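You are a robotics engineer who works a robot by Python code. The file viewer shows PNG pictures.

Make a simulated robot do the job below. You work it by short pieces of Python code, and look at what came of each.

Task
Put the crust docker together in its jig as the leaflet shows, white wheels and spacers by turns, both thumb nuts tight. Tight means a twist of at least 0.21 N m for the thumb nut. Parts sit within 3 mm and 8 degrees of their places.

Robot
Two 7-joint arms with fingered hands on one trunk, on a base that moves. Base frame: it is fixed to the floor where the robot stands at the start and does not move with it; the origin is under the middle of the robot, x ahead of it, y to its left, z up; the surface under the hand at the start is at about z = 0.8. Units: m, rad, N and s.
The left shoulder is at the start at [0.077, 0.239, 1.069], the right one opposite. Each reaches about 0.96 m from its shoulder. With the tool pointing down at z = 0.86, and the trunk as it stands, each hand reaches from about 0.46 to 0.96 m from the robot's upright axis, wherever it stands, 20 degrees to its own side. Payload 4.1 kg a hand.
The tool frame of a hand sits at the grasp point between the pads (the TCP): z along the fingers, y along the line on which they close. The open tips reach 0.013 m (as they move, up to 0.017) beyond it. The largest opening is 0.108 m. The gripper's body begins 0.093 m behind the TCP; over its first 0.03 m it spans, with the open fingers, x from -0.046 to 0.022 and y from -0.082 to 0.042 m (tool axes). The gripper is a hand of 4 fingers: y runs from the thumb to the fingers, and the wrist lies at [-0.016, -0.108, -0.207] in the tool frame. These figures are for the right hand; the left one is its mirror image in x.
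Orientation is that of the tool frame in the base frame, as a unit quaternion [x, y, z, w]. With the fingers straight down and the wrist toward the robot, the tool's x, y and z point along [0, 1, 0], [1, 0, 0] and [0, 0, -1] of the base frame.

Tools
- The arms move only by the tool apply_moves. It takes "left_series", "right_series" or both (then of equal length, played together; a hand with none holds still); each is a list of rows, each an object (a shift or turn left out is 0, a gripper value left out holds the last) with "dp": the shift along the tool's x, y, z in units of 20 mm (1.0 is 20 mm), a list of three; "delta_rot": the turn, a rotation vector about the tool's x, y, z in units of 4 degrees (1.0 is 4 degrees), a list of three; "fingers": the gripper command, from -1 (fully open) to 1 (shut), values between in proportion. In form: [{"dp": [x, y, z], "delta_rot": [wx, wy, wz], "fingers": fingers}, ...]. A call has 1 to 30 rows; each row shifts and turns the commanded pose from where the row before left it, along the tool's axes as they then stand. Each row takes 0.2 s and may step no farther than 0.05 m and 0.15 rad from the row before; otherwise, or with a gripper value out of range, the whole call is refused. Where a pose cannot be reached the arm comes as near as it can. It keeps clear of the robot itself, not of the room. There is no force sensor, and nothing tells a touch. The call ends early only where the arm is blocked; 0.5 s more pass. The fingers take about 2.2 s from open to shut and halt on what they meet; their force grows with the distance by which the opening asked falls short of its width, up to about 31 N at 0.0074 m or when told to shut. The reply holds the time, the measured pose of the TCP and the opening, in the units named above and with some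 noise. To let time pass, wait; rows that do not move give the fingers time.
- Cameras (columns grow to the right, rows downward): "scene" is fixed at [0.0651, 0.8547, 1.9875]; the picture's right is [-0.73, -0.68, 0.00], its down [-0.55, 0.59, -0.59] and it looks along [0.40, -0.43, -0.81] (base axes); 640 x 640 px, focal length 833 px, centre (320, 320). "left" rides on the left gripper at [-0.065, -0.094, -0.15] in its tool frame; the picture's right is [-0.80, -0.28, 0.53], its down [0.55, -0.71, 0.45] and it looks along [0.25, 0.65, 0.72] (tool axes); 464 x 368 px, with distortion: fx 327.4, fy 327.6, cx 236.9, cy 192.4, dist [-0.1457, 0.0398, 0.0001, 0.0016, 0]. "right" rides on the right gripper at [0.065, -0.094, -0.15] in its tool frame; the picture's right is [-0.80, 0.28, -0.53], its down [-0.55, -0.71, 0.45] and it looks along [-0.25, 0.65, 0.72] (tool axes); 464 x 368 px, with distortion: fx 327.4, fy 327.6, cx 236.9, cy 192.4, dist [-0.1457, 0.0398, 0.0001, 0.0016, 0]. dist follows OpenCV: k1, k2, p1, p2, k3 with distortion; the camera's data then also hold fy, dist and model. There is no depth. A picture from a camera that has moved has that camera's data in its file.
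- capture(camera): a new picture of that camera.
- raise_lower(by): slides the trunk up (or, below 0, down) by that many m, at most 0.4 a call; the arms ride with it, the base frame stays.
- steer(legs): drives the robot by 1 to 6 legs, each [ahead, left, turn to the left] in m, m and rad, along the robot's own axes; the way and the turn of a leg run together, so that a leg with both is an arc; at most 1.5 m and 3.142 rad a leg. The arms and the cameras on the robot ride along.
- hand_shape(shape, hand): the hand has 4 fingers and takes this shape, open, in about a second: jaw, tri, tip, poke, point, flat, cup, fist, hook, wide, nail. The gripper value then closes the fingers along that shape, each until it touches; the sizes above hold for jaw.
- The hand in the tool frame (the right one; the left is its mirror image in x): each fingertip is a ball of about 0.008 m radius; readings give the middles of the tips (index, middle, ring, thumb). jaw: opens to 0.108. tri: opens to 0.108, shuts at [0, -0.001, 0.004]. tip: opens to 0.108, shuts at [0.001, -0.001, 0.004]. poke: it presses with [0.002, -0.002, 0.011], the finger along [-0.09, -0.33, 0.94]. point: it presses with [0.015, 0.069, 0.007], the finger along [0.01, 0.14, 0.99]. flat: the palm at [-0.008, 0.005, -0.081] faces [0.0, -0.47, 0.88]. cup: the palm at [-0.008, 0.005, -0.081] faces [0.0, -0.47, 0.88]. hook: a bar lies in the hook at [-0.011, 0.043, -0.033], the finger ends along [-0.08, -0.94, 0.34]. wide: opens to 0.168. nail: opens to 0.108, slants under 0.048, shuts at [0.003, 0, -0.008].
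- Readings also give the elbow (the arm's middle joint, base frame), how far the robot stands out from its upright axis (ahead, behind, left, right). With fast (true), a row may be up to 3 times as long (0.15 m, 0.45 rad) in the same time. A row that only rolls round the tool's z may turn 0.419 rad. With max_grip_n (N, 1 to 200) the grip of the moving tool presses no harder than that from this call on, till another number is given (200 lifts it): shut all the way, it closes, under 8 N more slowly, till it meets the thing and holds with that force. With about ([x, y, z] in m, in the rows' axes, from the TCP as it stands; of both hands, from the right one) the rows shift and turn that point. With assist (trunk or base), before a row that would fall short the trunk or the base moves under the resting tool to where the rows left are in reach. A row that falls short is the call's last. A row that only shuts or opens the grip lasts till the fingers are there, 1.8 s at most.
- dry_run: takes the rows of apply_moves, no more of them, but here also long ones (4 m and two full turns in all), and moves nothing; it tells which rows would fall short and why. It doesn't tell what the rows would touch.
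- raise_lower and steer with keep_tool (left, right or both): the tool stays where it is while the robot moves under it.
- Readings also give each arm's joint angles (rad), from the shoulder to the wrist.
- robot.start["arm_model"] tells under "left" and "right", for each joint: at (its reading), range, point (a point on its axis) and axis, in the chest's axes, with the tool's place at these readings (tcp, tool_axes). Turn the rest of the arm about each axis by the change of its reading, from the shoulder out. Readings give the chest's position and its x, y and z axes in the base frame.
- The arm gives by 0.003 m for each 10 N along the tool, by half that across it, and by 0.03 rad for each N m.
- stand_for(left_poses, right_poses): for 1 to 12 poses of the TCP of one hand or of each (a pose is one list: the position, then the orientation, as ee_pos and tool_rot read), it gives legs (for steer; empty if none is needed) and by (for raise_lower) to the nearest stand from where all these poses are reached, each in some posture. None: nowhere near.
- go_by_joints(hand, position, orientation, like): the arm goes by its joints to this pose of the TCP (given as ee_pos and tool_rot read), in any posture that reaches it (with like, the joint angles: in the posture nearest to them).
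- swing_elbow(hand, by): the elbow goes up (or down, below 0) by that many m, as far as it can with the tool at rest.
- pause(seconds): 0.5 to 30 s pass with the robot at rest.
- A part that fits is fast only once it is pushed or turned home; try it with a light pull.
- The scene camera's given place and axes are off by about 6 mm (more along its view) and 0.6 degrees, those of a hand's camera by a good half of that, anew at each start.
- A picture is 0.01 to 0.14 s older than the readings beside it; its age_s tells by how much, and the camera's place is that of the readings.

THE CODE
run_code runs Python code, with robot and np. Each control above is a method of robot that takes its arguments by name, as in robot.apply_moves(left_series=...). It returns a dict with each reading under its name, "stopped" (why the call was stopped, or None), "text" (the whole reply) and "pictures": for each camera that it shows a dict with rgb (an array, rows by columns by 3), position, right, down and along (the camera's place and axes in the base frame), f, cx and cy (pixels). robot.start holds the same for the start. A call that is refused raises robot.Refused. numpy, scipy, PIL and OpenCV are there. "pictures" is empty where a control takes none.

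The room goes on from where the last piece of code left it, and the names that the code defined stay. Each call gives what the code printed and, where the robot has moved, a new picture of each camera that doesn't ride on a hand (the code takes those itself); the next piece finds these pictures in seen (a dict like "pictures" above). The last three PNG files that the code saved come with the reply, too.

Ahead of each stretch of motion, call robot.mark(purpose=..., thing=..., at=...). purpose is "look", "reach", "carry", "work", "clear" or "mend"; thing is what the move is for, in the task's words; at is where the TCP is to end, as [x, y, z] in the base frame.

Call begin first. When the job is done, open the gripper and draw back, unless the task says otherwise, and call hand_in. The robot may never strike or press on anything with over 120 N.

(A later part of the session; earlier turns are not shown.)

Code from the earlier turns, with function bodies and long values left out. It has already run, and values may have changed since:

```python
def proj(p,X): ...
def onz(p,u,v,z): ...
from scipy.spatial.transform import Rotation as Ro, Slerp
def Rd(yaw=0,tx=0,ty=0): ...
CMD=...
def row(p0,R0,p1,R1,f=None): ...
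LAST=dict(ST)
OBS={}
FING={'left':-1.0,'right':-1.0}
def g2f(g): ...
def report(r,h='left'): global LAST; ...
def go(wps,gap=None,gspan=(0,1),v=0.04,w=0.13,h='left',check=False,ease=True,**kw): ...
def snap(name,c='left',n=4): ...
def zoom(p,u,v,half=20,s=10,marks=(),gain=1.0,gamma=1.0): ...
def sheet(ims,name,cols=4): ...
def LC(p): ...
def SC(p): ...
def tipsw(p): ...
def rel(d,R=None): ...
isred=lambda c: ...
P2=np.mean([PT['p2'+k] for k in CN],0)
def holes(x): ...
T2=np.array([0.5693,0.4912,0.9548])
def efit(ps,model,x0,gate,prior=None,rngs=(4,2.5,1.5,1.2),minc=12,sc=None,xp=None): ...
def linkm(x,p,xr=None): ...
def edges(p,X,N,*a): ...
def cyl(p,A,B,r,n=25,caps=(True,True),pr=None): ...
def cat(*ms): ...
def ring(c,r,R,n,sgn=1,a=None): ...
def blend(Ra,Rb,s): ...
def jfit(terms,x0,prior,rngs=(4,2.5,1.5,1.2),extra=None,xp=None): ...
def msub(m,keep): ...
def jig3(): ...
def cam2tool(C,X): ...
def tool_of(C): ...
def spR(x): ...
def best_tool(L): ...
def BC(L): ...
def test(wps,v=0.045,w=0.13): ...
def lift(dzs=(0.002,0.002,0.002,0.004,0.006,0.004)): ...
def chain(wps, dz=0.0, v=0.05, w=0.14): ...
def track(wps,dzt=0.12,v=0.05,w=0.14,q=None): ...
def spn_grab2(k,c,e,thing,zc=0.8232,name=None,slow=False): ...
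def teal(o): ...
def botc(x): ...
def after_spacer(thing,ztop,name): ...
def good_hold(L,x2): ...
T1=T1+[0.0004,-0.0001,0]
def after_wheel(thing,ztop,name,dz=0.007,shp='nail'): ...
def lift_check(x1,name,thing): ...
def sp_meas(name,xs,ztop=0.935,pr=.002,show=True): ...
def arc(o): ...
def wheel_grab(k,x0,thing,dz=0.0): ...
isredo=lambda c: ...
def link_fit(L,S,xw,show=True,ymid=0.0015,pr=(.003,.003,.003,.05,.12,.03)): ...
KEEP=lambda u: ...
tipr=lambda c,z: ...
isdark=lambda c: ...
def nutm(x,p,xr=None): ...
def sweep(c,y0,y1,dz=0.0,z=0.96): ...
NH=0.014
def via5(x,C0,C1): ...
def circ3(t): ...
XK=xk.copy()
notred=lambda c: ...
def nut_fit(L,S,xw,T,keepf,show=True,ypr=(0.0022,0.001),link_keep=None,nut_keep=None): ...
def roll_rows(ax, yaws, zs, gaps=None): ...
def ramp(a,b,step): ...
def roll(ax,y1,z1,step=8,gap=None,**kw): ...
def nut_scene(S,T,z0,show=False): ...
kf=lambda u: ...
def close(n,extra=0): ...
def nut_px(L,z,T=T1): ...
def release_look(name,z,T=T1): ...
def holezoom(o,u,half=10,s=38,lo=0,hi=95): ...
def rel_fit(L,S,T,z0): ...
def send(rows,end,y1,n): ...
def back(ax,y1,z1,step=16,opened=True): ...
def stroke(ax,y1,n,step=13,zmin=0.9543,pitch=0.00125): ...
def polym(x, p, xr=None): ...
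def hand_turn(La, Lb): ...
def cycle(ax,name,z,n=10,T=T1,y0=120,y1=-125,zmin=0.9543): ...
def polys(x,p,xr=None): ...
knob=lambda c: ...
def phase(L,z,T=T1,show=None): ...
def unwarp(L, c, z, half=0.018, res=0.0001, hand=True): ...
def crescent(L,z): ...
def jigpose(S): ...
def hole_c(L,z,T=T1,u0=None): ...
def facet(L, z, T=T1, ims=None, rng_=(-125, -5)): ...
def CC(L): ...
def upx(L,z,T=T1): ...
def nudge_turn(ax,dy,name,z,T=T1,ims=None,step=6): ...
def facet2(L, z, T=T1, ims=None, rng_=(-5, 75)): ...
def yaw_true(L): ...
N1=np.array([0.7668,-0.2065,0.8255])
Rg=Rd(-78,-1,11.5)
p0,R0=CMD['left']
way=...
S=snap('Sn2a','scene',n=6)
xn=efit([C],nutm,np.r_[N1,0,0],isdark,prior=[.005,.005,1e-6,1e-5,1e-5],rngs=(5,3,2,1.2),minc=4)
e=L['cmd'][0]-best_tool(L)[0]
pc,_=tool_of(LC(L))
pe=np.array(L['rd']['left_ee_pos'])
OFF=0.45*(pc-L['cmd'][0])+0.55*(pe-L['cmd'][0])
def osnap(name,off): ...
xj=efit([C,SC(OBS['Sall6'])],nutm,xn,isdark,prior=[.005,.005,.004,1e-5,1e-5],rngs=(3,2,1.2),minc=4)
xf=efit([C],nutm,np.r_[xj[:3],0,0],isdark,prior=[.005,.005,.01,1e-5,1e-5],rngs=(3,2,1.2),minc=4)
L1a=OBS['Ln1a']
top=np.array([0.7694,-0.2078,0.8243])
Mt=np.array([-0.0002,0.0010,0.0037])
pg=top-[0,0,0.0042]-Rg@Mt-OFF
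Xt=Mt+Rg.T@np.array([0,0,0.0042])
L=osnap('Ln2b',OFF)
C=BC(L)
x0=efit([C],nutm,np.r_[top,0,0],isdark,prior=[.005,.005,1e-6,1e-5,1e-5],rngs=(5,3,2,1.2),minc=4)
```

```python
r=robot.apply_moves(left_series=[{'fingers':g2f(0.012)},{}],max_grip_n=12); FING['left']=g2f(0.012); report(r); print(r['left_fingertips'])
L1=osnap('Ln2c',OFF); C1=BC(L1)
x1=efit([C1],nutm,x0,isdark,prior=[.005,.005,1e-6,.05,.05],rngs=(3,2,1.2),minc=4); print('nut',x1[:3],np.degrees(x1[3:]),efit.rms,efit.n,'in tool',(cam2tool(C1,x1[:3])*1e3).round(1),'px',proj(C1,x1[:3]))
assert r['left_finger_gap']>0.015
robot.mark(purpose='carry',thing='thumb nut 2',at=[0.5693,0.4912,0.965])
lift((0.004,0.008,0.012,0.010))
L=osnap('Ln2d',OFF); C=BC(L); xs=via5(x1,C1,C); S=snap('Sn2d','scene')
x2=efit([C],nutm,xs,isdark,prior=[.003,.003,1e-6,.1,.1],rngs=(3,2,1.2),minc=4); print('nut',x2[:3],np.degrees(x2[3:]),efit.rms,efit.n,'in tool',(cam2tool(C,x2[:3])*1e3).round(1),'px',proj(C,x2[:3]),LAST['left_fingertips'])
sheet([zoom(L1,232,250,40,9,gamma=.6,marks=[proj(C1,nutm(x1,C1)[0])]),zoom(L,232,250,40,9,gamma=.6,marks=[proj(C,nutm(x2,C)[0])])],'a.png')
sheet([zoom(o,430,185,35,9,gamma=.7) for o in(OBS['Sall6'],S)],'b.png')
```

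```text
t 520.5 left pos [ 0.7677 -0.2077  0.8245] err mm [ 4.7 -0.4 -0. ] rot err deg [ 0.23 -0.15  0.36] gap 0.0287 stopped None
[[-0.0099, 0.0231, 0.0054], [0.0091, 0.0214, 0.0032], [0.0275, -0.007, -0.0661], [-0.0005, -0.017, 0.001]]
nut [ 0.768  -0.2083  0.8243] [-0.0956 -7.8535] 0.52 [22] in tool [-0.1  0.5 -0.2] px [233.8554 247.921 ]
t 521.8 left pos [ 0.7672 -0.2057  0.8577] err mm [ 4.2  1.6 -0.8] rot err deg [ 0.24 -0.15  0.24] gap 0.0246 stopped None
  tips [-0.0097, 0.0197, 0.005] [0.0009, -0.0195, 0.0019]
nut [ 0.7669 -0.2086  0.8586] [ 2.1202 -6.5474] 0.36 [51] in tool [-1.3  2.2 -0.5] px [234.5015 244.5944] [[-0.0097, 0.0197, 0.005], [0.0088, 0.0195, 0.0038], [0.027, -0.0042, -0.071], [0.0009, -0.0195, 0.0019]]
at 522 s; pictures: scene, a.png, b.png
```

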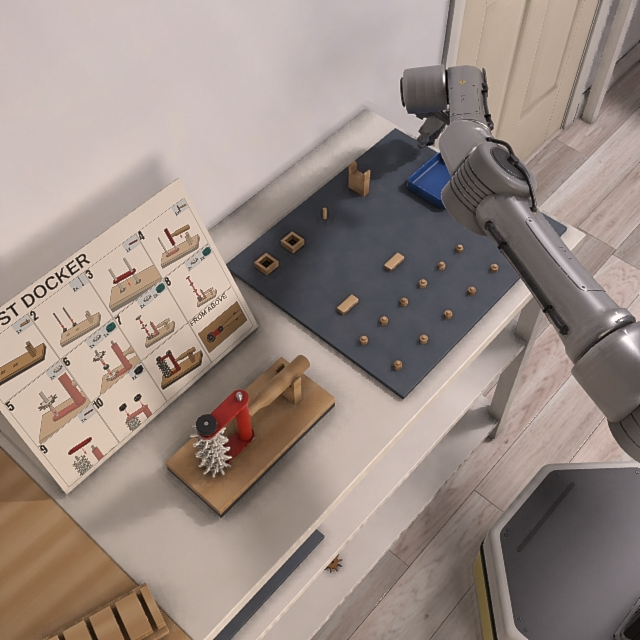

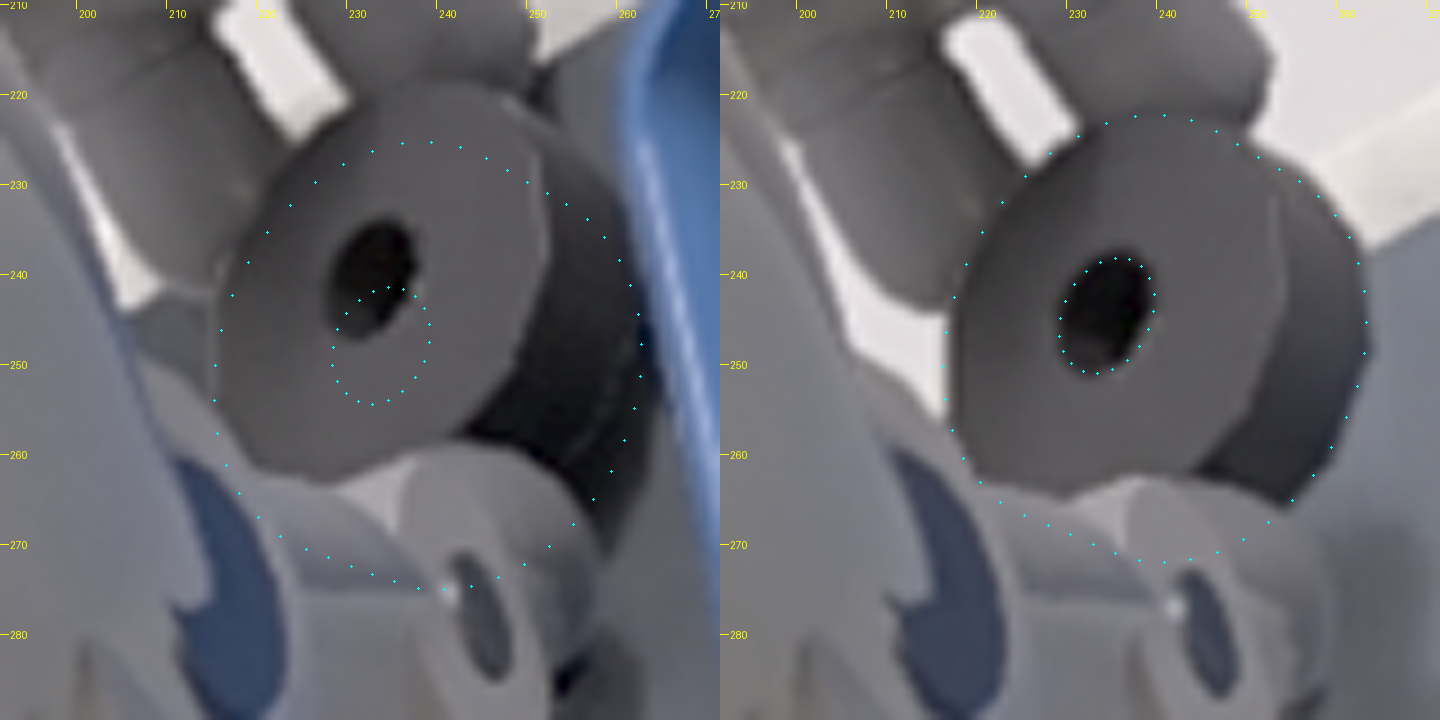

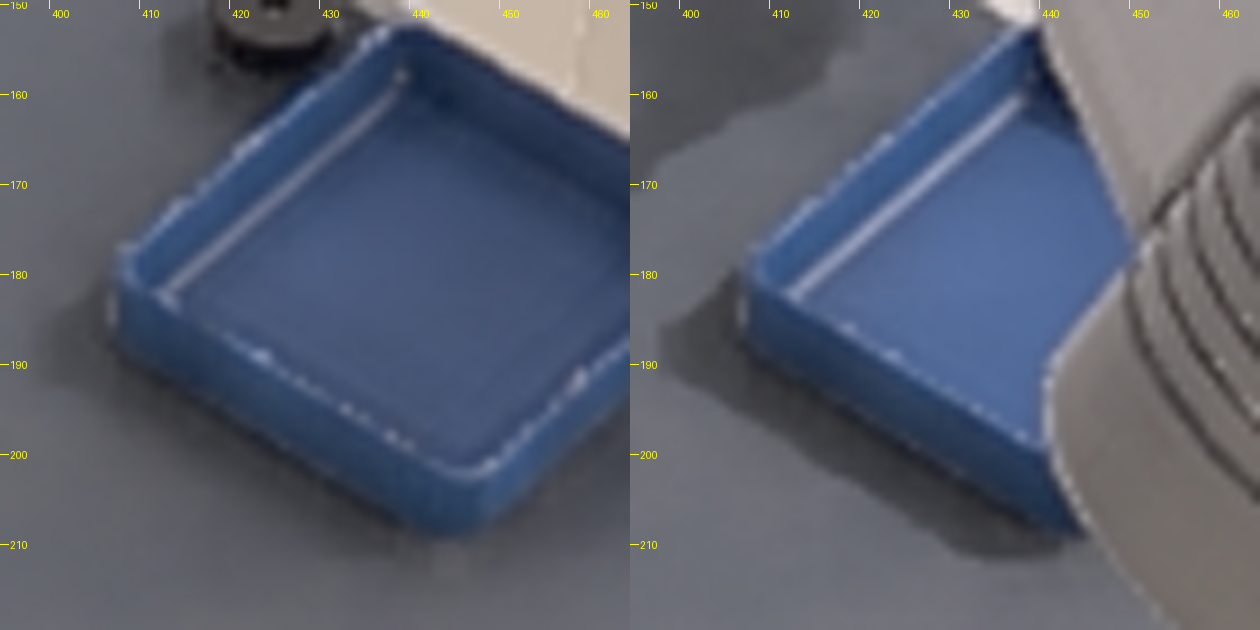

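```python
def poly2(x,p,xr=None,g=None):
    # x: top centre, tilt x, tilt y, phase [, apothem, height, hole]
    ap,h,ri=(x[6:9] if len(x)>6 else PG); xr=x if xr is None else xr
    def geo(x):
        R=spR(x[:5]); a=x[5]+np.radians(30)*np.arange(12); return R,np.stack([np.cos(a),np.sin(a),0*a],1)@R.T
    R,nn=geo(x); Rr,nr=geo(xr); vis=((p['position']-(xr[:3]+0.014*nr))*nr).sum(1)>0; tt=np.cross(R[:,2],nn); X=[];N=[];T=[]
    for t in(-0.0026,-0.0009,0.0009,0.0026):
        X.append(x[:3]+ap*nn+t*tt-np.outer(vis,R[:,2])*h); N.append(nn); T.append(tt)
    return cat((np.vstack(X),np.vstack(N),np.vstack(T)),ring(x[:3],ri,R,20,-1))
PG=np.array([0.014,0.0098,0.004])
def pfit(L,x0,prior,keepf=None,gate=None,show=None,g=False):
    C=BC(L); edges.inner=True; out=[]
    for ph in range(0,30,5):
        xs=np.r_[x0[:5],np.radians(ph),PG] if g else np.r_[x0[:5],np.radians(ph)]
        u=proj(C,poly2(xs,C)[0]); kp=np.ones(len(u),bool) if keepf is None else keepf(u)
        m=lambda x,p,xr=None:msub(poly2(x,p,xr),kp)
        x=efit([C],m,xs,gate or knob,prior=list(prior)+[.3]+([.002,.004,.001] if g else []),rngs=(2.5,1.5,1.2,1.2),minc=4)
        i,uv,nn=efit.E[0]; r=((proj(C,m(x,C,x)[0][i])-uv)*nn).sum(1); out.append(((np.minimum(r**2,0.36).sum()+0.25*(kp.sum()-len(i)))/kp.sum(),x,m))
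    out.sort(key=lambda a:a[0]); c,x,m=out[0]
    if show is not None: show.append(zoom(L,*(proj(C,x[:3])+[5,3]),32,9,gamma=.5,marks=[proj(C,m(x,C,x)[0])]))
    return x,round(c**.5,3)
ims=[]
for k,x0_ in [('Ln1a',[0.6001,0.1762,0.8258]),('Ln1b',[0.6005,0.1754,0.8258]),('Ln2a',[0.7694,-0.2078,0.8243]),('Ln2b',[0.7688,-0.2074,0.8243])]:
    x,c=pfit(OBS[k],np.r_[x0_,0,0],[.003,.003,1e-6,1e-5,1e-5],gate=isdark,show=ims,g=True); print(k,x[:3].round(4),np.degrees(x[5]).round(1),(x[6:]*1e3).round(2),c)
sheet(ims,'a.png',cols=2)
```

```text
Ln1a [0.6002 0.1764 0.8258] 15.7 [14.49  9.53  4.26] 0.291
Ln1b [0.601  0.1755 0.8258] 15.2 [14.68  9.46  4.32] 0.343
Ln2a [ 0.7696 -0.2076  0.8243] 23.1 [14.37  9.91  4.24] 0.26
Ln2b [ 0.769  -0.2073  0.8243] 24.8 [14.56  9.59  4.24] 0.333
at 522 s; pictures: a.png
```

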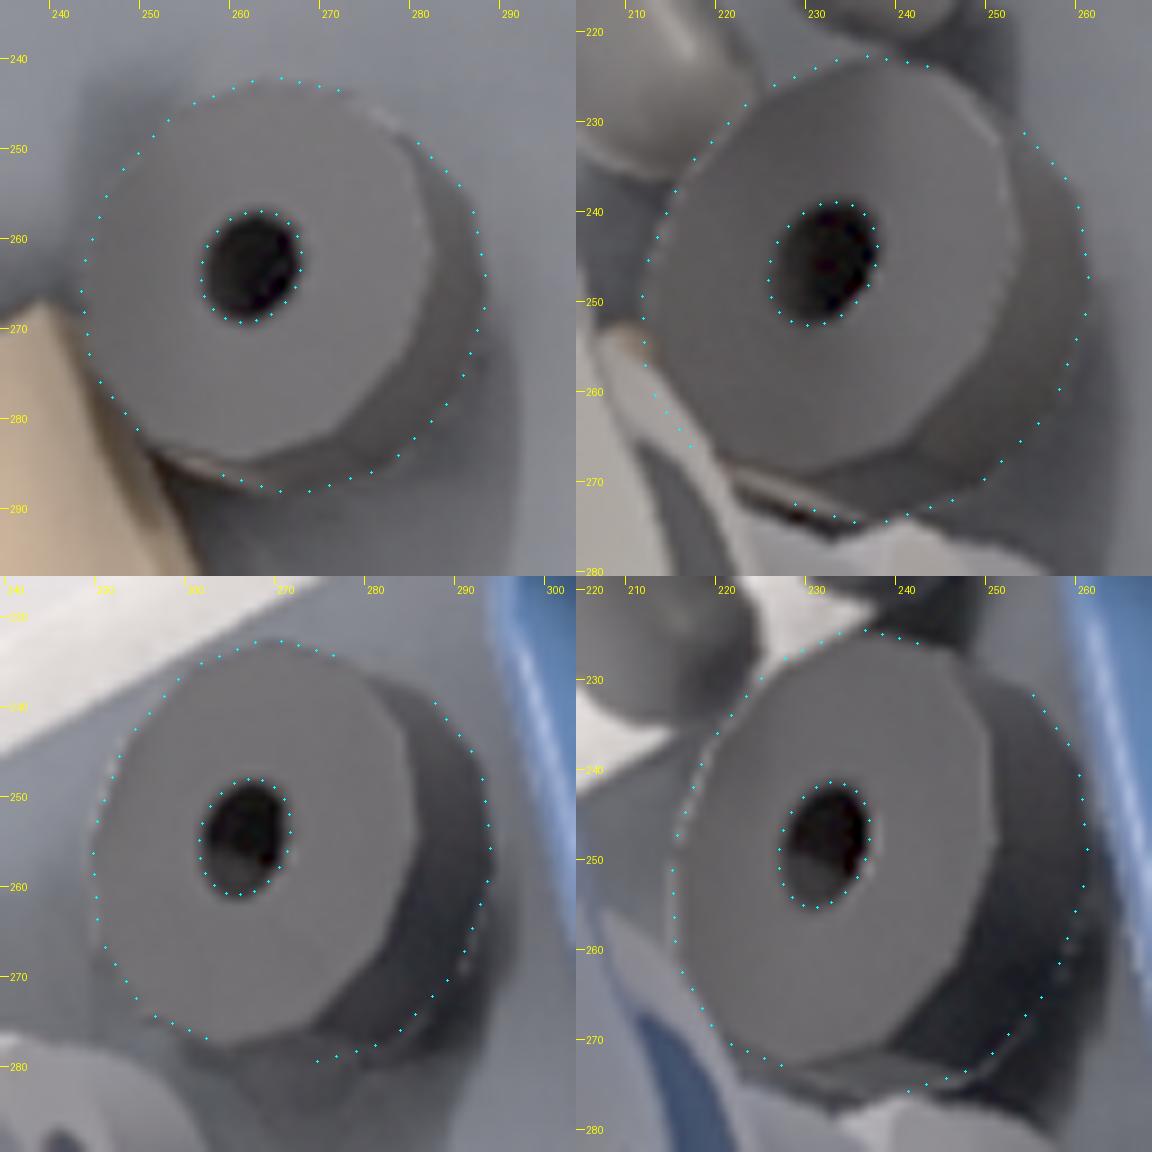

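```python
PG=np.array([0.0145,0.0096,0.00425]); NG={'r':0.0146,'h':0.0096,'ri':0.00425}
kh=lambda u:(u[:,1]<261)&(u[:,0]>215)
ims=[]; res={}
for k,x0_,gt in [('Ln1b',[0.6005,0.1754,0.8258],isdark),('Ln2b',[0.7688,-0.2074,0.8243],isdark),('Ln1d',[0.6005,0.1754,0.858],isdark),('Ln1e',[0.5695,0.5569,0.9742],notred),('Ln1f',[0.569,0.556,0.9699],notred),('Ln2d',x2[:3],isdark)]:
    o=OBS[k]; C=BC(o); xs=efit([C],nutm,np.r_[x0_,0,0],gt,prior=[.005,.005,1e-6,1e-5,1e-5],rngs=(4,2,1.2),minc=4)
    x,c=pfit(o,xs,[.001,.001,.0007,.3,.3],keepf=kh,gate=gt,show=ims); res[k]=x; Rt_=best_tool(o)[1]
    print(k,x[:3].round(4),'tilt',np.degrees(x[3:5]).round(1),'tilt in tool',np.degrees(Rt_.T@np.r_[x[3:5],0]).round(1),'in tool',(cam2tool(C,x[:3])*1e3).round(1),c)
sheet(ims,'a.png',cols=3)
```

```text
Ln1b [0.6008 0.1754 0.8258] tilt [1.8 0.2] tilt in tool [ 1.8 -0.3  0. ] in tool [-0.1  1.7 -1.5] 0.279
Ln2b [ 0.7689 -0.2072  0.8244] tilt [-0.   0.8] tilt in tool [ 0.2 -0.8  0. ] in tool [1.2 1.  0. ] 0.288
Ln1d [0.6005 0.1759 0.8581] tilt [ 2.1 -3.6] tilt in tool [2.2 3.5 0.1] in tool [-0.2  2.2 -1.2] 0.242
Ln1e [0.5689 0.5571 0.9743] tilt [-1.2  0.1] tilt in tool [ 1.  -0.6 -0. ] in tool [ 0.9  2.  -0.6] 0.265
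Ln1f [0.5669 0.5559 0.9699] tilt [-1.   0.4] tilt in tool [ 1.  -0.3 -0. ] in tool [ 0.9  1.8 -0.7] 0.235
Ln2d [ 0.767  -0.2088  0.8586] tilt [ 3.5 -3.6] tilt in tool [2.6 4.2 0.6] in tool [-1.3  2.4 -0.5] 0.272
at 522 s; pictures: a.png
```

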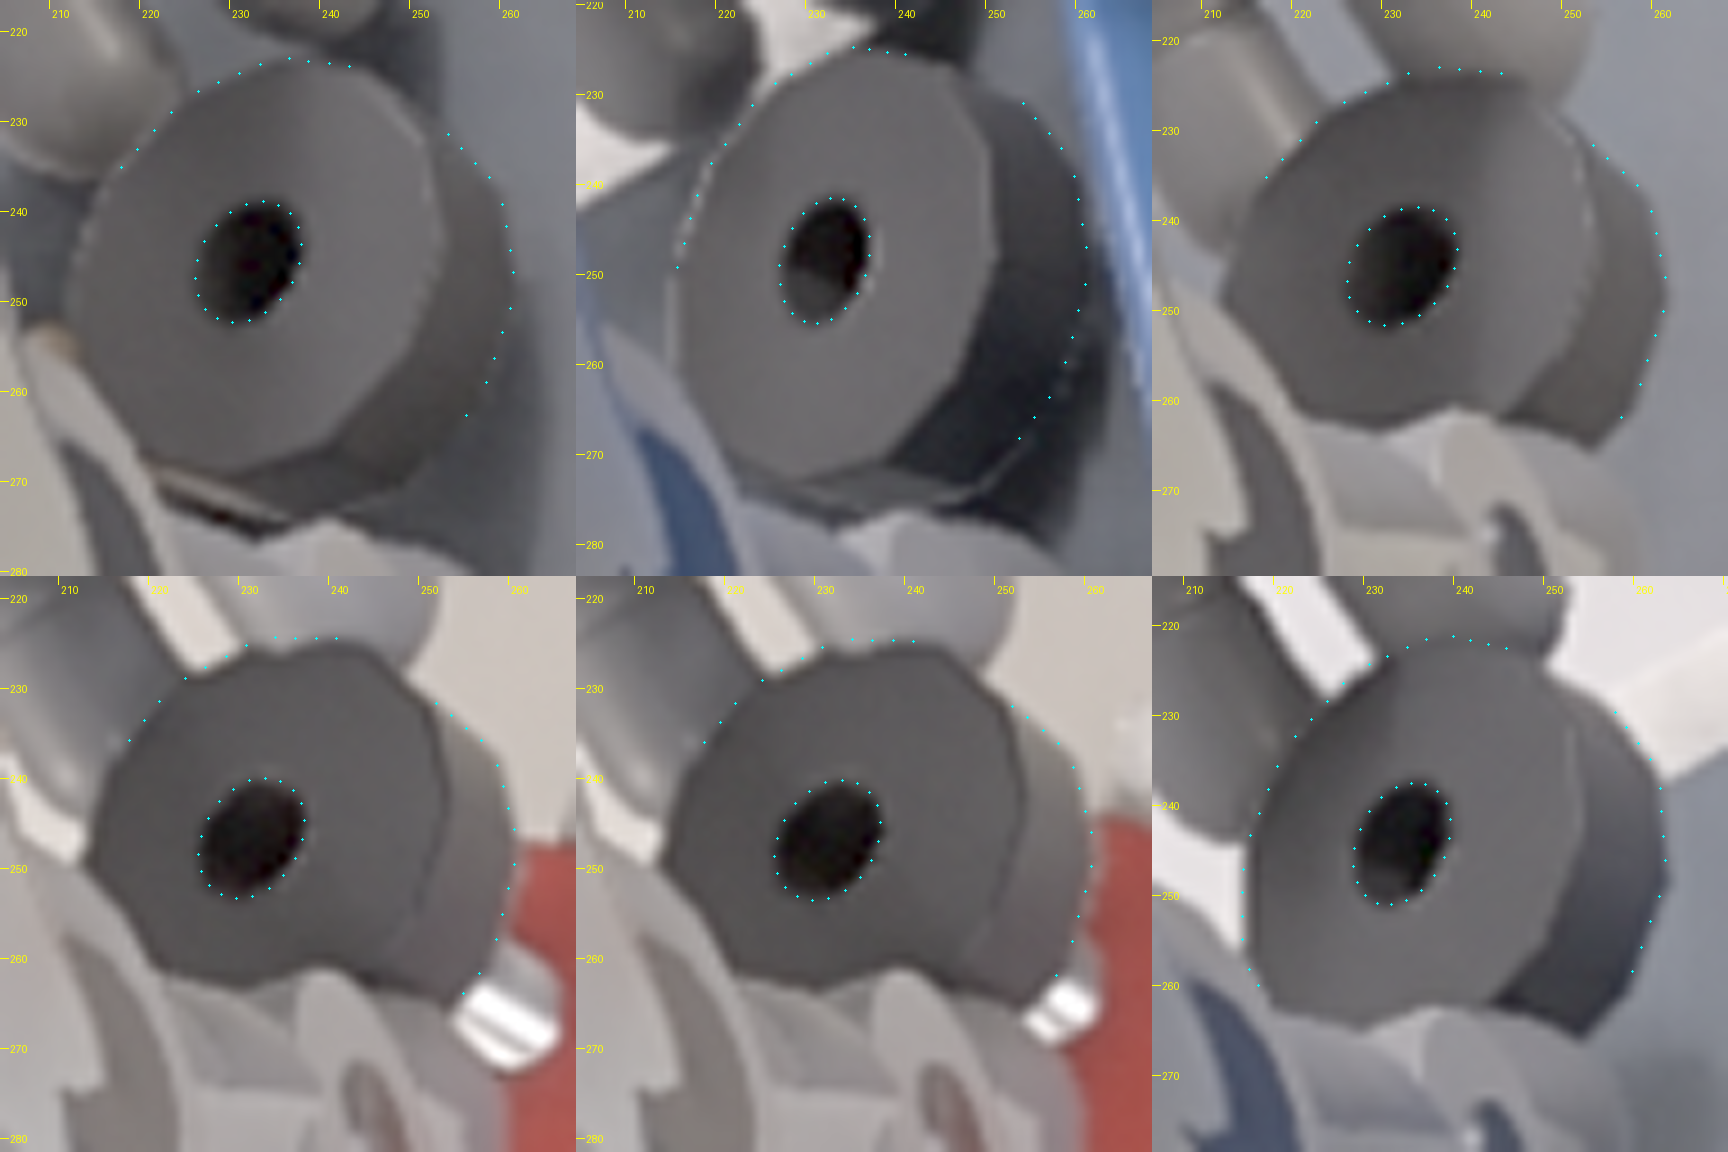

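```python
XN2=np.array([-0.0009,0.0022,-0.0005])
p0,R0=CMD['left']
for yw in(-120,-125):
    Rt=Rd(yw,-2,9.5); tc=T2+[0,0,NH+0.0065]; pt=tc-Rt@XN2+np.array([-0.001,0,-0.0005])
    way=[(p0+[-0.006,0.012,0.03],blend(R0,Rt,0.02)),(np.array([0.68,0.08,0.96]),blend(R0,Rt,0.3)),(pt+[0.012,-0.09,0.024],blend(R0,Rt,0.85)),(pt+[0,-0.012,0.010],Rt),(pt,Rt)]
    print(yw,test(way),track(way,dzt=0.03)[-1].round(2))
go(way,v=0.04,w=0.135,check=True); print(LAST['left_joint angles'],LAST['left_fingertips'],circ3(LAST['left_fingertips']))
L=snap('Ln2e'); S=snap('Sn2e','scene',n=6); C=BC(L); xs=np.r_[tc,0,0]
sheet([zoom(L,255,255,70,6,gamma=.6,marks=[proj(C,nutm(xs,C)[0]),proj(C,linkm(XK,C)[0])]+list(proj(C,np.vstack([T1,T2])))),zoom(S,232,398,30,14,gamma=.6,marks=[proj(SC(S),nutm(xs,SC(S))[0])])],'a.png')
```

```text
-120 (19, 'every row is in reach') [ 1.6   1.45 -1.62  1.25  2.57 -1.68 -2.03]
-125 (19, 'every row is in reach') [ 1.59  1.42 -1.59  1.23  2.55 -1.74 -2.09]
t 526.6 left pos [0.569  0.4934 0.9753] err mm [-1.4  1.   0.9] rot err deg [ 0.03 -0.38  0.39] gap 0.0237 stopped None
[1.599, 1.443, -1.604, 1.253, 2.55, -1.726, -2.093] [[-0.0107, 0.0207, 0.0047], [0.0088, 0.0195, 0.0038], [0.027, -0.0042, -0.071], [-0.0001, -0.0183, 0.0017]] (array([-0.0021,  0.0021]), np.float64(0.02050219586876679))
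at 527 s; pictures: scene, a.png
```

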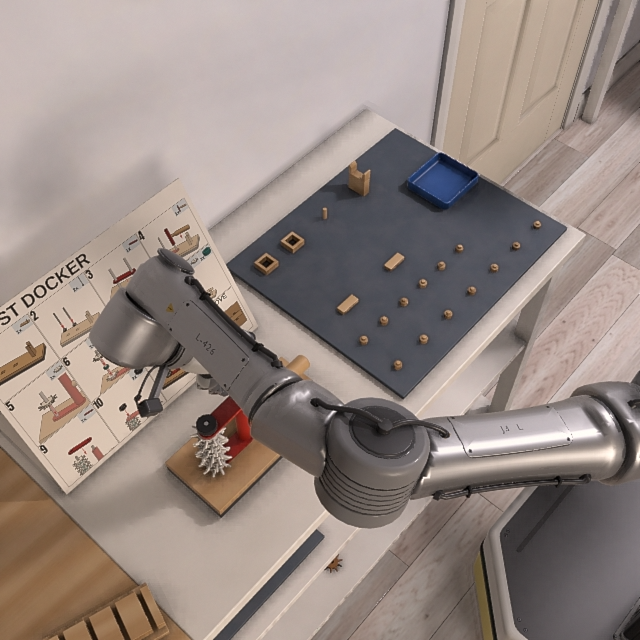

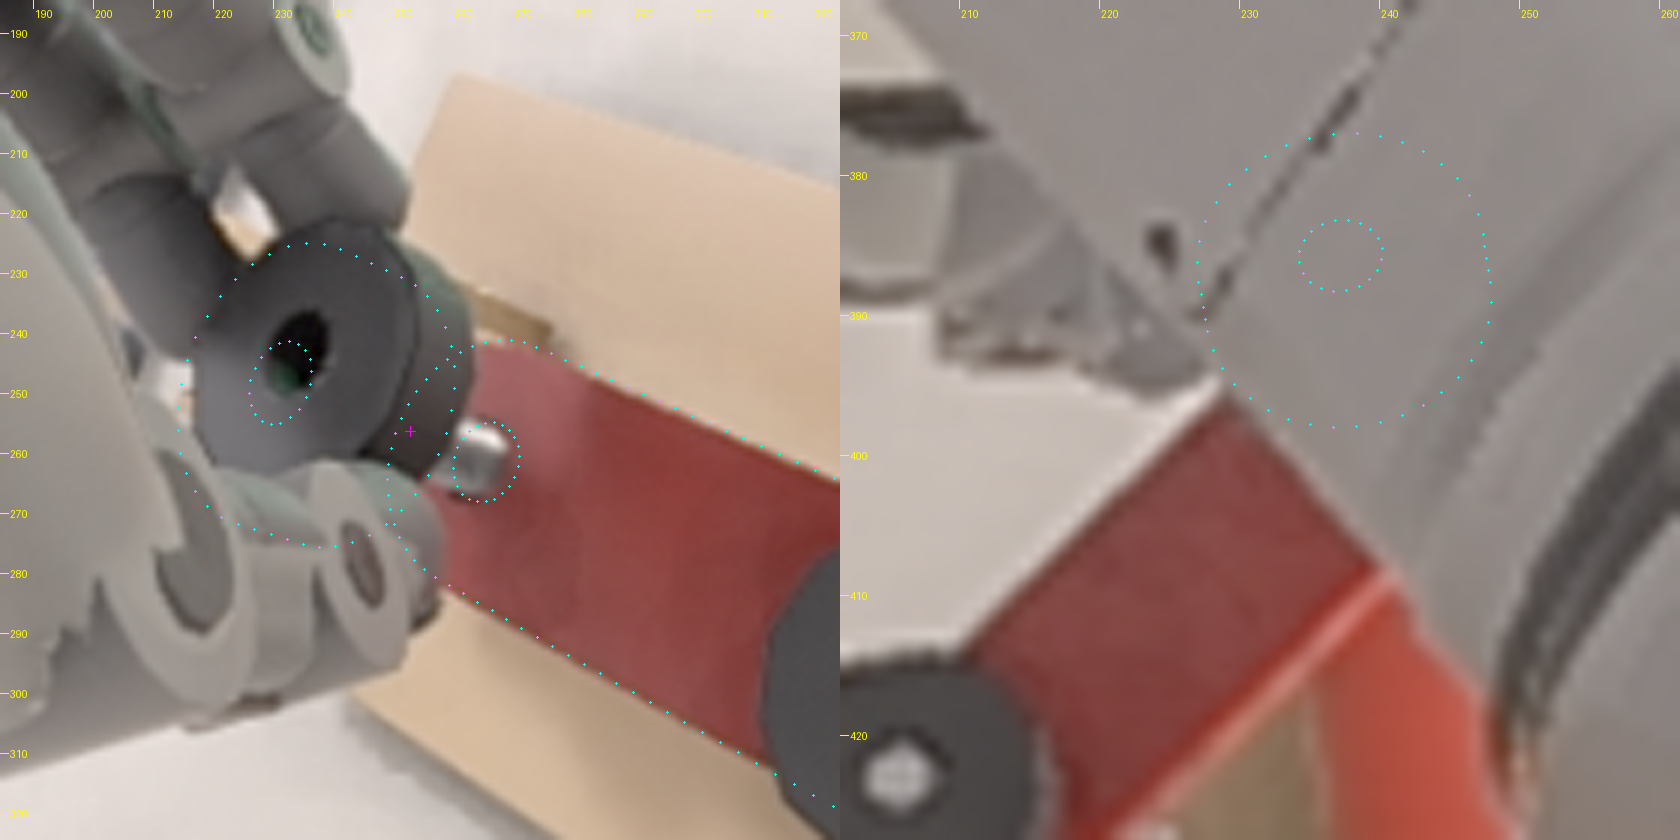

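```python
S0=OBS['Sn2a']; D0=SC(S0); edges.inner=False
lk156=np.ones(156,bool); lk156[48:96]=False; lk156[:24]=False
XK2=efit([D0],lambda x,p,xr=None:msub(linkm(x,p,xr),lk156),XK,isred,prior=[.002,.002,1e-6,.03,1e-6,1e-6,1e-5,1e-5]); print('link now',XK2[:3],np.degrees(XK2[3]),'was',XK[:3],np.degrees(XK[3]),efit.rms,efit.n,'hole 2',holes(XK2)[1])
def tipblob(S,u0):
    im=S['rgb'].astype(float); u,v=int(u0[0]),int(u0[1]); w=im[v-4:v+9,u-6:u+7]; m=np.clip((w[...,1]/w[...,0]-0.45)/0.4,0,1); m[0:2]*=0.0+ (m[0:2]>0)
    return [(v-4+i,round(float((m[i]*np.arange(u-6,u+7)).sum()/m[i].sum()),2),round(float(m[i].sum()),1)) for i in range(3,9)]
print(tipblob(OBS['Sn1a'],(239,393))); print(tipblob(S0,(239,393))); print([proj(D0,np.r_[T2[:2],z]).round(2).tolist() for z in(0.9548,0.948,0.941)])
x,c=pfit(L,hole_c(L,0.9755,T2),[.002,.002,.001,.3,.3],keepf=kh,gate=notred,show=None); Rt_=best_tool(L)[1]
print(x[:3].round(4),'tilt',np.degrees(x[3:5]).round(1),'tilt in tool',np.degrees(Rt_.T@np.r_[x[3:5],0]).round(1),'in tool',(cam2tool(BC(L),x[:3])*1e3).round(1),c); xp2=x
sheet([zoom(o,238,396,12,30,gamma=.8,marks=[proj(D0,T2)]) for o in(OBS['Sn1a'],S0)]+[zoom(L,238,246,36,10,gamma=.5,marks=[proj(BC(L),poly2(x,BC(L))[0])])],'a.png')
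```

```text
link now [0.5692 0.5241 0.9402] 1.534086402701543 was [0.569  0.5237 0.9402] 0.9800502298184836 0.09 [61] hole 2 [0.5701 0.4916 0.9414]
[(392, 238.09, 3.8), (393, 238.75, 4.6), (394, 238.78, 5.0), (395, 239.04, 5.7), (396, 239.13, 6.0), (397, 239.23, 5.8)]
[(392, 238.55, 3.0), (393, 238.6, 4.8), (394, 238.59, 5.6), (395, 238.81, 5.9), (396, 238.92, 6.0), (397, 239.07, 5.7)]
[[238.51, 393.16], [238.9, 395.55], [239.3, 398.0]]
[0.5657 0.4923 0.976 ] tilt [-0.2 -3. ] tilt in tool [1.5 2.5 0.3] in tool [-1.8  2.6 -1.3] 0.333
at 527 s; pictures: none, as the robot has not moved
```

```python
T2=np.array([0.5695,0.4913,0.9548]); XK=XK2.copy(); NT1=np.array([0.5686,0.5564,0.9556])
def nut_fit2(L,S,xw,T,keepf=None,show=True,tin=None,tilt=.03):
    n=6; D=SC(S)
    def camf(x):
        C=LC(L); q=dict(C); Q=Ro.from_rotvec(x[n+3:n+6]).as_matrix(); t=np.array(L['rd']['left_ee_pos'])
        q['position']=t+Q@(C['position']-t)+x[n:n+3]
        for k in('right','down','along'): q[k]=Q@C[k]
        return q
    J=jig3(); lk_=lambda x:XK+np.r_[x[n+6:n+8],0,0,0,0,0,0]; lkeep=np.ones(156,bool); lkeep[48:96]=False
    C0=BC(L); nk=kh(proj(C0,poly2(xw,C0)[0])); xw=np.array(xw)
    rod=lambda x,p:cyl(p,np.r_[T[:2],0.9415],np.r_[T[:2],0.950],0.004,n=8,caps=(True,False))
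    tube=lambda x,p:cyl(p,np.r_[P2[:2],0.895],np.r_[T2[:2],0.925],0.011,n=14,caps=(False,False))
    terms=[(camf,lambda x,p:msub(poly2(x[:n],p,xw),nk),notred,6,0.4),(camf,lambda x,p:msub(linkm(lk_(x),p),lkeep),isredo,10,0.3),(camf,lambda x,p:J,iswood2,10,0.4),(camf,lambda x,p:nutm(np.r_[NT1+np.r_[x[n+6:n+8],0],0,0],p),notred,10,0.6),(camf,tube,isred,10,0.8)]
    if keepf is not None:
        keep=keepf(proj(D,nutm(xw[:5],D)[0])); terms.append((lambda x:D,lambda x,p:msub(nutm(x[:5],p),keep),notred,6,0.3))
    ex=lambda x:np.array([(cam2tool(camf(x),x[:3])[1]-tin[0])/tin[1]])
    x=jfit(terms,np.r_[xw,np.zeros(8)],[.003,.003,.003,tilt,tilt,.1]+[.0012]*3+[.004]*3+[.0004]*2,extra=ex if tin else None,rngs=(3,2,1.5,1.2))
    C=camf(x); b=x[:3]-spR(x[:5])[:,2]*NH
    print('nut',x[:3],np.degrees(x[3:5]).round(1),'cam',(x[n:n+3]*1e3).round(1),np.degrees(x[n+3:n+6]).round(2),'link',(x[n+6:]*1e3).round(1),jfit.n,jfit.rms,'in tool',(cam2tool(C,x[:3])*1e3).round(1))
    print('  top-tip',((x[:3]-T)*1e3).round(1),'bottom-tip',((b-T)*1e3).round(1),'sd',(np.sqrt(np.diag(jfit.cov))[:3]*1e3).round(2))
    if show:
        mk=lambda p,idx:[proj(p,terms[i][1](x,p)[0]) for i in idx]
        sheet([zoom(L,255,255,50,8,gamma=.6,marks=mk(C,[0,1,2,3,4])+[proj(C,rod(x,C)[0])]),zoom(S,*(proj(D,T)+[0,-2]),16,25,gamma=.6,marks=(mk(D,[5]) if keepf else [])+[proj(D,T)])],'a.png')
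    nut_fit2.C=C; return x[:n]
iswood2=lambda c:(c[...,0]>1.1*c[...,2])&(c[...,0]<1.5*c[...,1])&(c[...,0]>90)&(c[...,0]-c[...,2]>25)
xa=nut_fit2(L,S,xp2,T2,tin=(0.0024,0.0008)); CA_=nut_fit2.C
```

```text
nut [0.5659 0.4935 0.9765] [ 0.3 -3.4] cam [ 2.5 -0.2 -0.2] [-0.04 -0.34 -0.04] link [0.3 0. ] [49, 48, 37, 57, 0] [0.18, 0.16, 0.07, 0.41, None] in tool [-2.   2.1 -1.9]
  top-tip [-3.6  2.2 21.7] bottom-tip [-2.8  2.2  7.7] sd [0.41 1.03 1.06]
at 527 s; pictures: a.png
```

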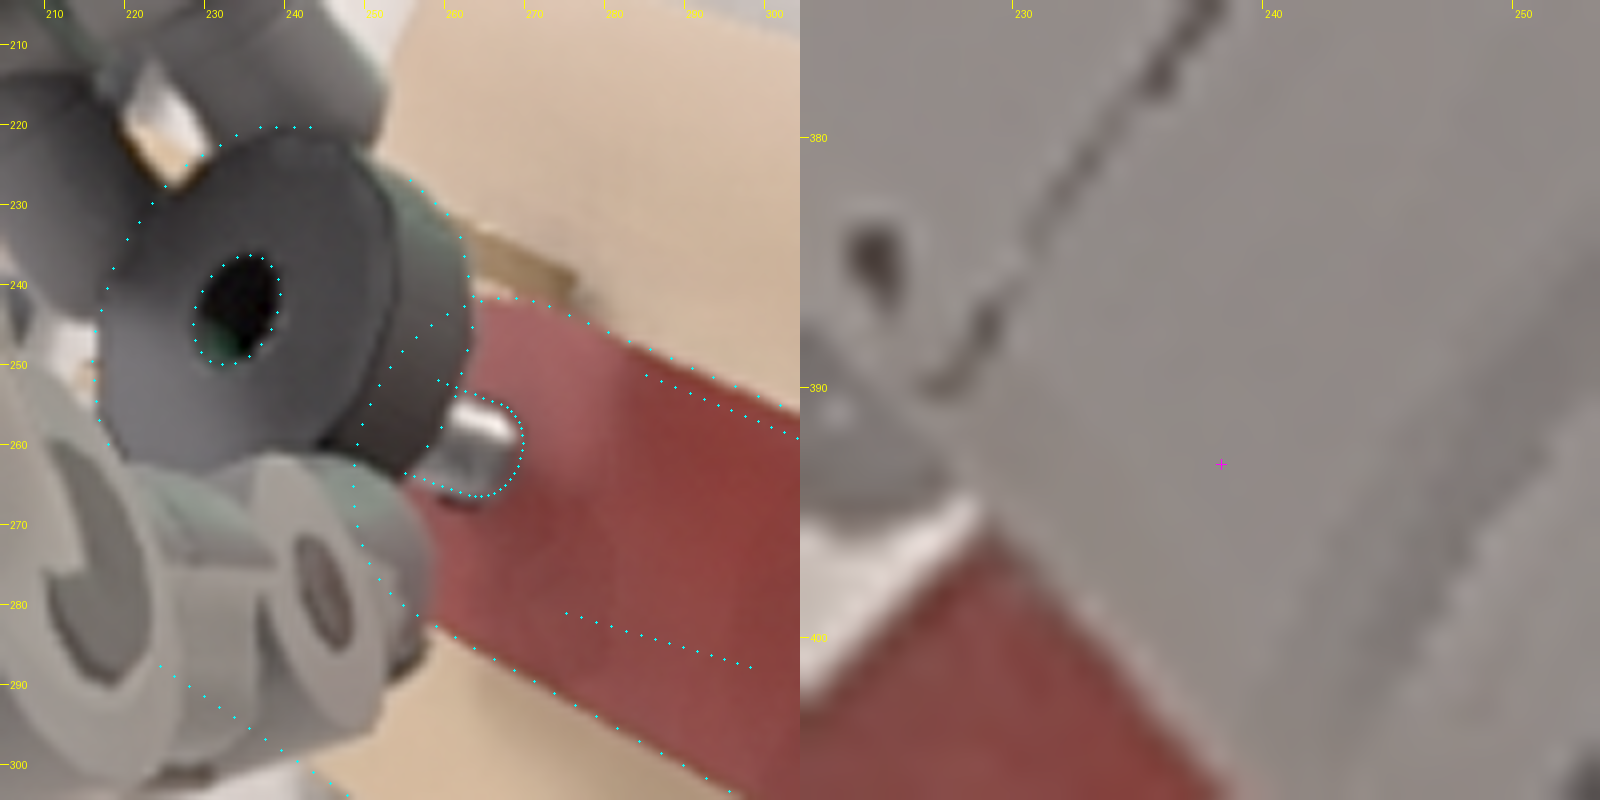

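```python
XN2=np.array([-0.0019,0.0023,-0.0016])
p0,R0=CMD['left']; c0=p0+R0@XN2; c1=T2+[0.0012,-0.001,NH+0.0055]; s=ramp(-125,52,8.2); rows=[]
for a in s:
    R=Rd(-125+177*a,-2-1.0*a,9.5-2.5*a); p=c0+(c1-c0)*a-R@XN2; rows.append(row(p0,R0,p,R)); p0,R0=p,R
send(rows,[p0,R0],52,12); print(LAST['left_fingertips'],LAST['left_joint angles'])
L=snap('Ln2f'); S=snap('Sn2f','scene',n=6); C=BC(L)
x,c=pfit(L,hole_c(L,0.9746,T2),[.002,.002,.0005,.3,.3],keepf=kh,gate=notred); Rt_=best_tool(L)[1]
print(x[:3].round(4),'tilt',np.degrees(x[3:5]).round(1),'tilt in tool',np.degrees(Rt_.T@np.r_[x[3:5],0]).round(1),'in tool',(cam2tool(BC(L),x[:3])*1e3).round(1),c); xp2=x
xa=nut_fit2(L,S,xp2,T2,keepf=lambda u:(u[:,1]>392)&(u[:,0]>231),tin=(0.0024,0.001))
```

```text
t 531.7 left pos [0.5661 0.4906 0.9751] err mm [-1.6  0.8  2.3] rot err deg [ 0.23 -0.24  0.38] gap 0.0227 stopped None
[[-0.0107, 0.0207, 0.0047], [0.0088, 0.0195, 0.0038], [0.027, -0.0042, -0.071], [-0.0001, -0.0183, 0.0017]] [1.731, 1.627, -1.826, 2.197, 1.073, -1.513, 1.829]
[0.57   0.492  0.9747] tilt [-0.7  1.6] tilt in tool [1.6 0.8 0.2] in tool [-1.7  3.3  0.1] 0.328
nut [0.5703 0.4915 0.9762] [-0.7  1.4] cam [ 0.6 -1.3  0. ] [-0.06 -0.29 -0.  ] link [0.2 0.1] [49, 17, 67, 16, 25, 9] [0.27, 0.17, 0.05, 0.57, 0.6, 0.1] in tool [-1.5  3.5  0.5]
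  top-tip [ 0.8  0.2 21.4] bottom-tip [0.4 0.  7.4] sd [0.3  0.45 0.49]
at 532 s; pictures: scene, a.png
```

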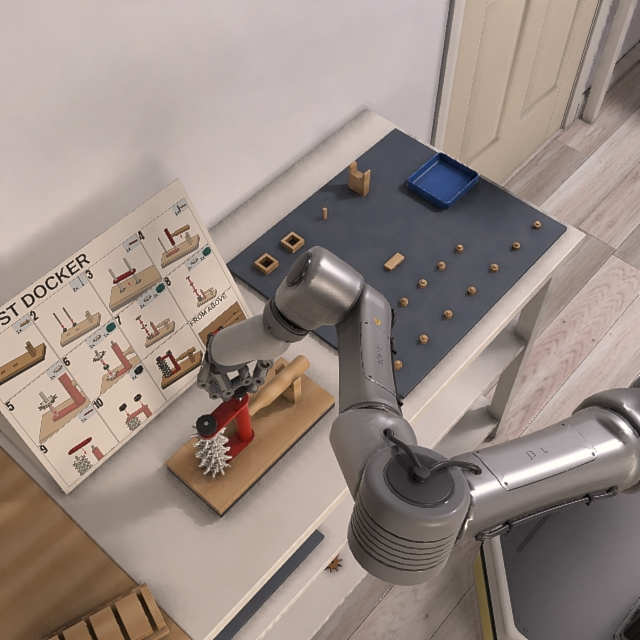

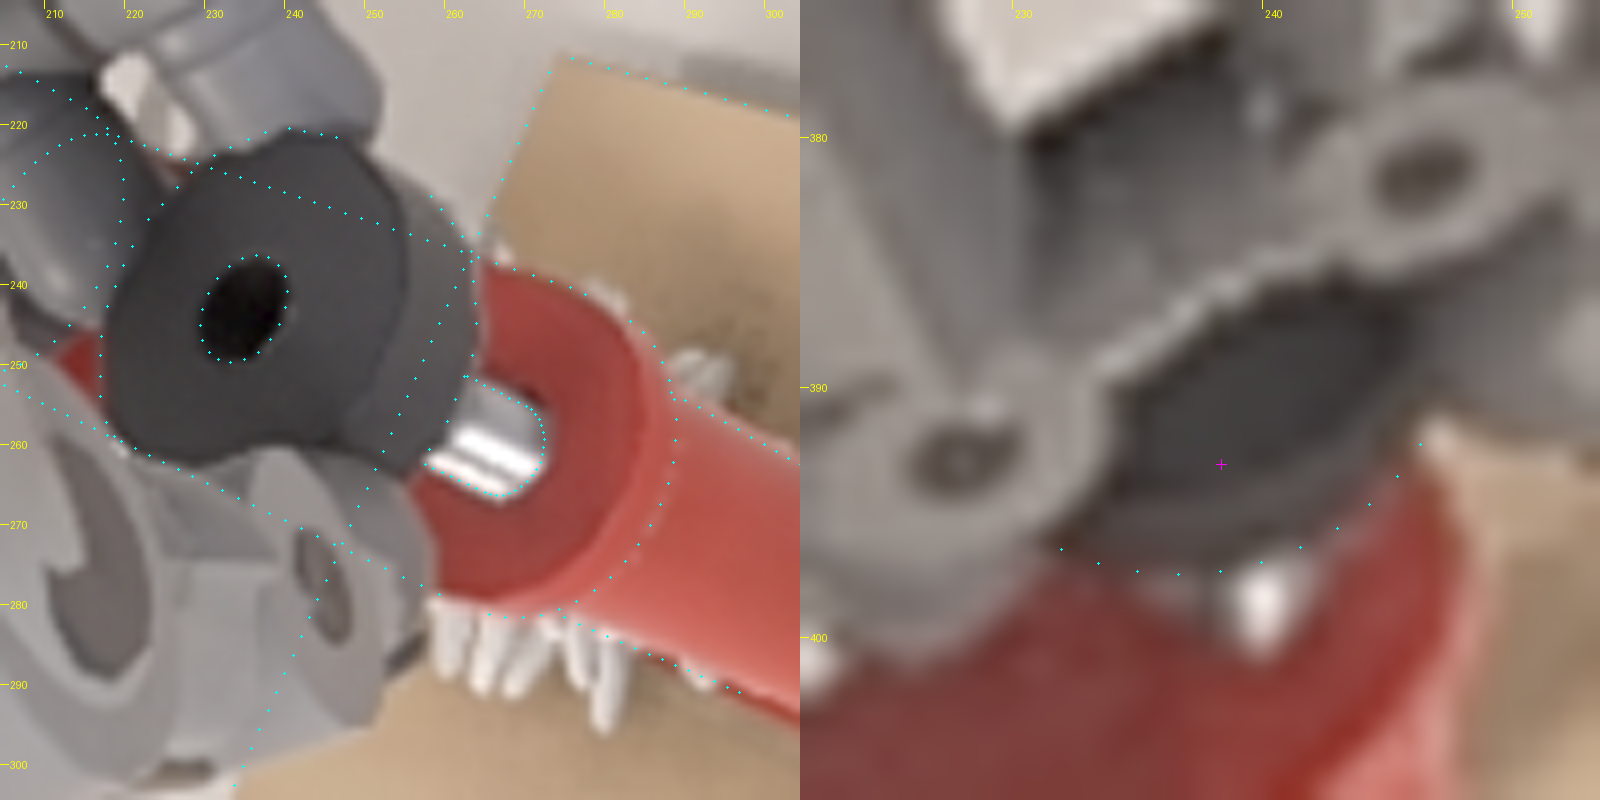

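```python
d=np.array([-0.0004,0.0003,-0.0062]); go([rel(d)],v=0.005)
L=snap('Ln2g'); S=snap('Sn2g','scene',n=6); xs=xa+np.r_[d,0,0,0]
kf=lambda u:(u[:,1]>394.5)&(u[:,0]>232.5)
xb=nut_fit2(L,S,xs,T2,keepf=None,tin=(0.0026,0.0005),show=False)
xa=nut_fit2(L,S,xs,T2,keepf=kf,tin=(0.0026,0.001))
```

```text
t 533.3 left pos [0.5668 0.4913 0.967 ] err mm [-0.5  1.2  0.4] rot err deg [ 0.26 -0.13  0.28] gap 0.0227 stopped None
nut [0.5713 0.4901 0.9686] [-0.6  2. ] cam [ 1.  -1.8 -0.3] [-0.11 -0.28 -0.05] link [0.1 0.1] [48, 11, 66, 11, 20] [0.22, 0.2, 0.06, 0.59, 0.37] in tool [-2.   2.6 -0.7]
  top-tip [ 1.8 -1.2 13.8] bottom-tip [ 1.3 -1.4 -0.2] sd [0.33 0.99 1.06]
nut [0.5713 0.4909 0.9678] [-0.4  1.9] cam [ 0.9 -1.7 -0.4] [-0.12 -0.29 -0.05] link [0.1 0.1] [48, 11, 66, 12, 20, 6] [0.24, 0.21, 0.07, 0.67, 0.37, 0.15] in tool [-1.7  3.2  0. ]
  top-tip [ 1.8 -0.4 13. ] bottom-tip [ 1.4 -0.5 -1. ] sd [0.31 0.51 0.53]
at 533 s; pictures: scene, a.png
```

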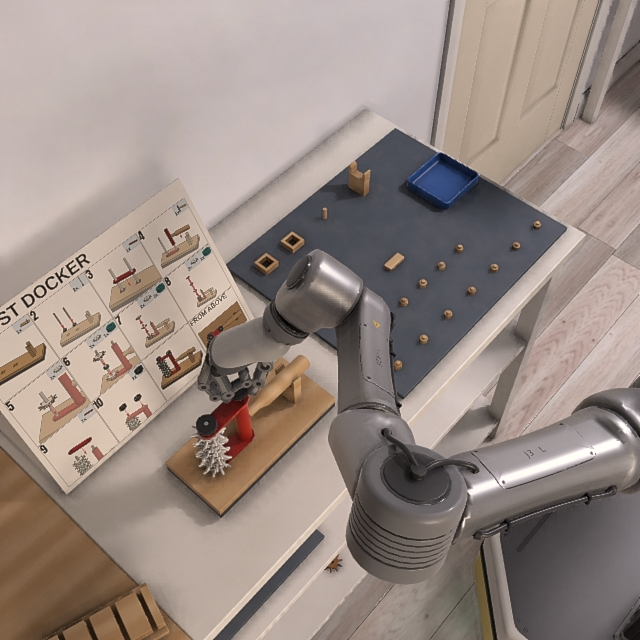

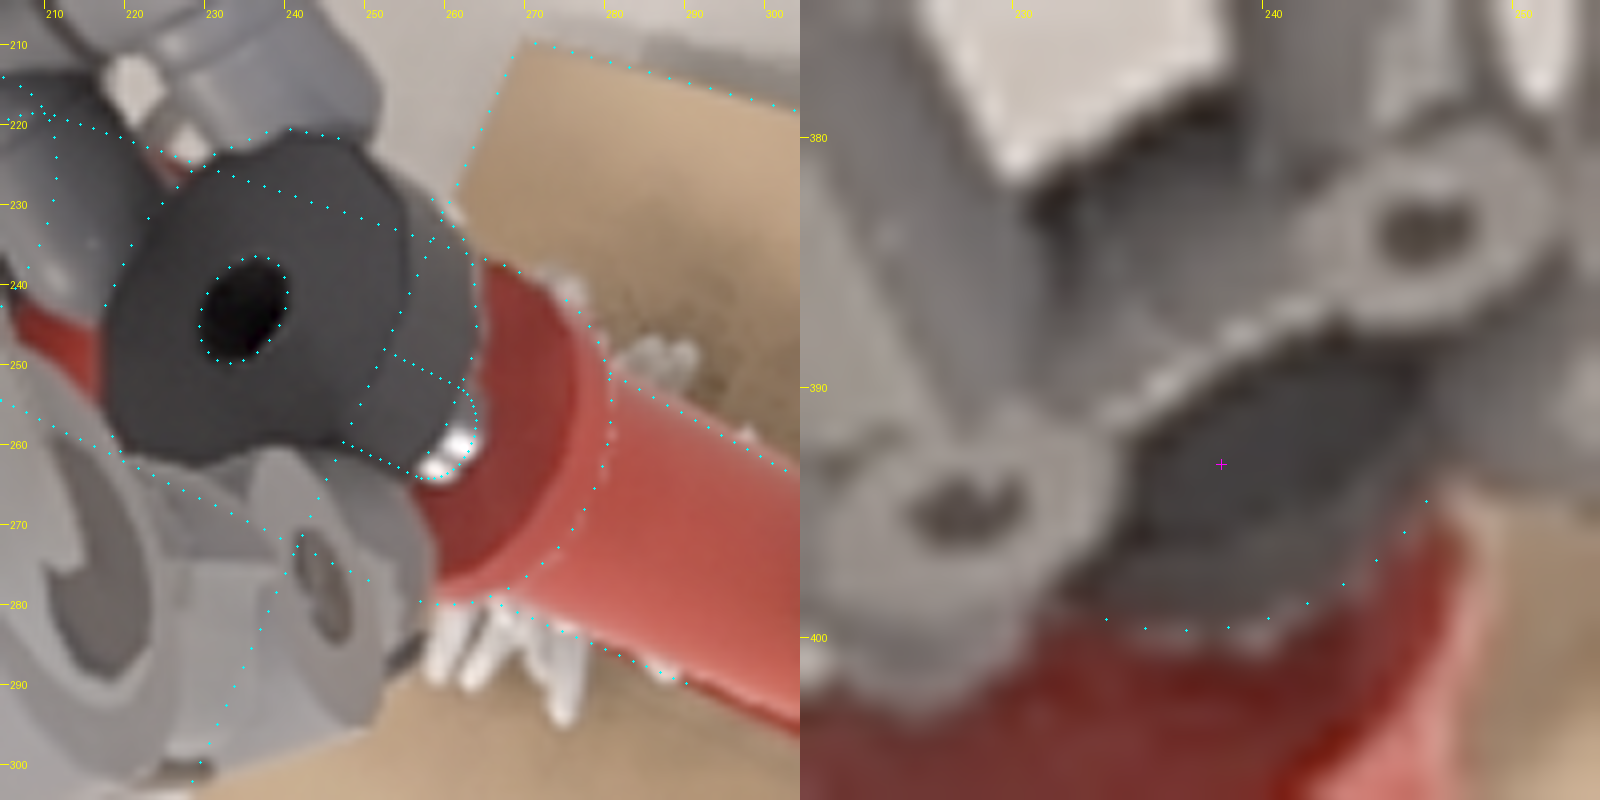

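```python
d=np.array([-0.0013,0.0005,0.0003]); go([rel(d)],v=0.005)
L=snap('Ln2h'); S=snap('Sn2h','scene',n=6); xs=xa+np.r_[d,0,0,0]; print(LAST['left_fingertips'])
xb=nut_fit2(L,S,xs,T2,keepf=None,tin=(0.0026,0.0005),show=False)
xa=nut_fit2(L,S,xs,T2,keepf=kf,tin=(0.0026,0.001))
```

```text
t 533.8 left pos [0.5665 0.4925 0.9678] err mm [0.5 1.9 0.9] rot err deg [ 0.27 -0.14  0.39] gap 0.0227 stopped None
[[-0.0107, 0.0207, 0.0047], [0.0088, 0.0195, 0.0038], [0.027, -0.0042, -0.071], [-0.0001, -0.0183, 0.0017]]
nut [0.5704 0.4904 0.969 ] [-0.5  2.2] cam [ 0.6 -1.8 -0.2] [-0.07 -0.26 -0.08] link [0.1 0.1] [47, 13, 65, 11, 22] [0.2, 0.17, 0.08, 0.92, 0.27] in tool [-2.   2.7 -0.5]
  top-tip [ 0.9 -0.9 14.2] bottom-tip [ 0.3 -1.   0.2] sd [0.32 1.   1.08]
nut [0.5705 0.4914 0.968 ] [-0.3  2.1] cam [ 0.6 -1.5 -0.5] [-0.08 -0.27 -0.08] link [0.2 0.2] [48, 13, 65, 12, 22, 7] [0.25, 0.19, 0.08, 0.96, 0.28, 0.24] in tool [-1.7  3.3  0.3]
  top-tip [ 1.   0.1 13.2] bottom-tip [ 0.5  0.1 -0.8] sd [0.31 0.52 0.55]
at 534 s; pictures: scene, a.png
```

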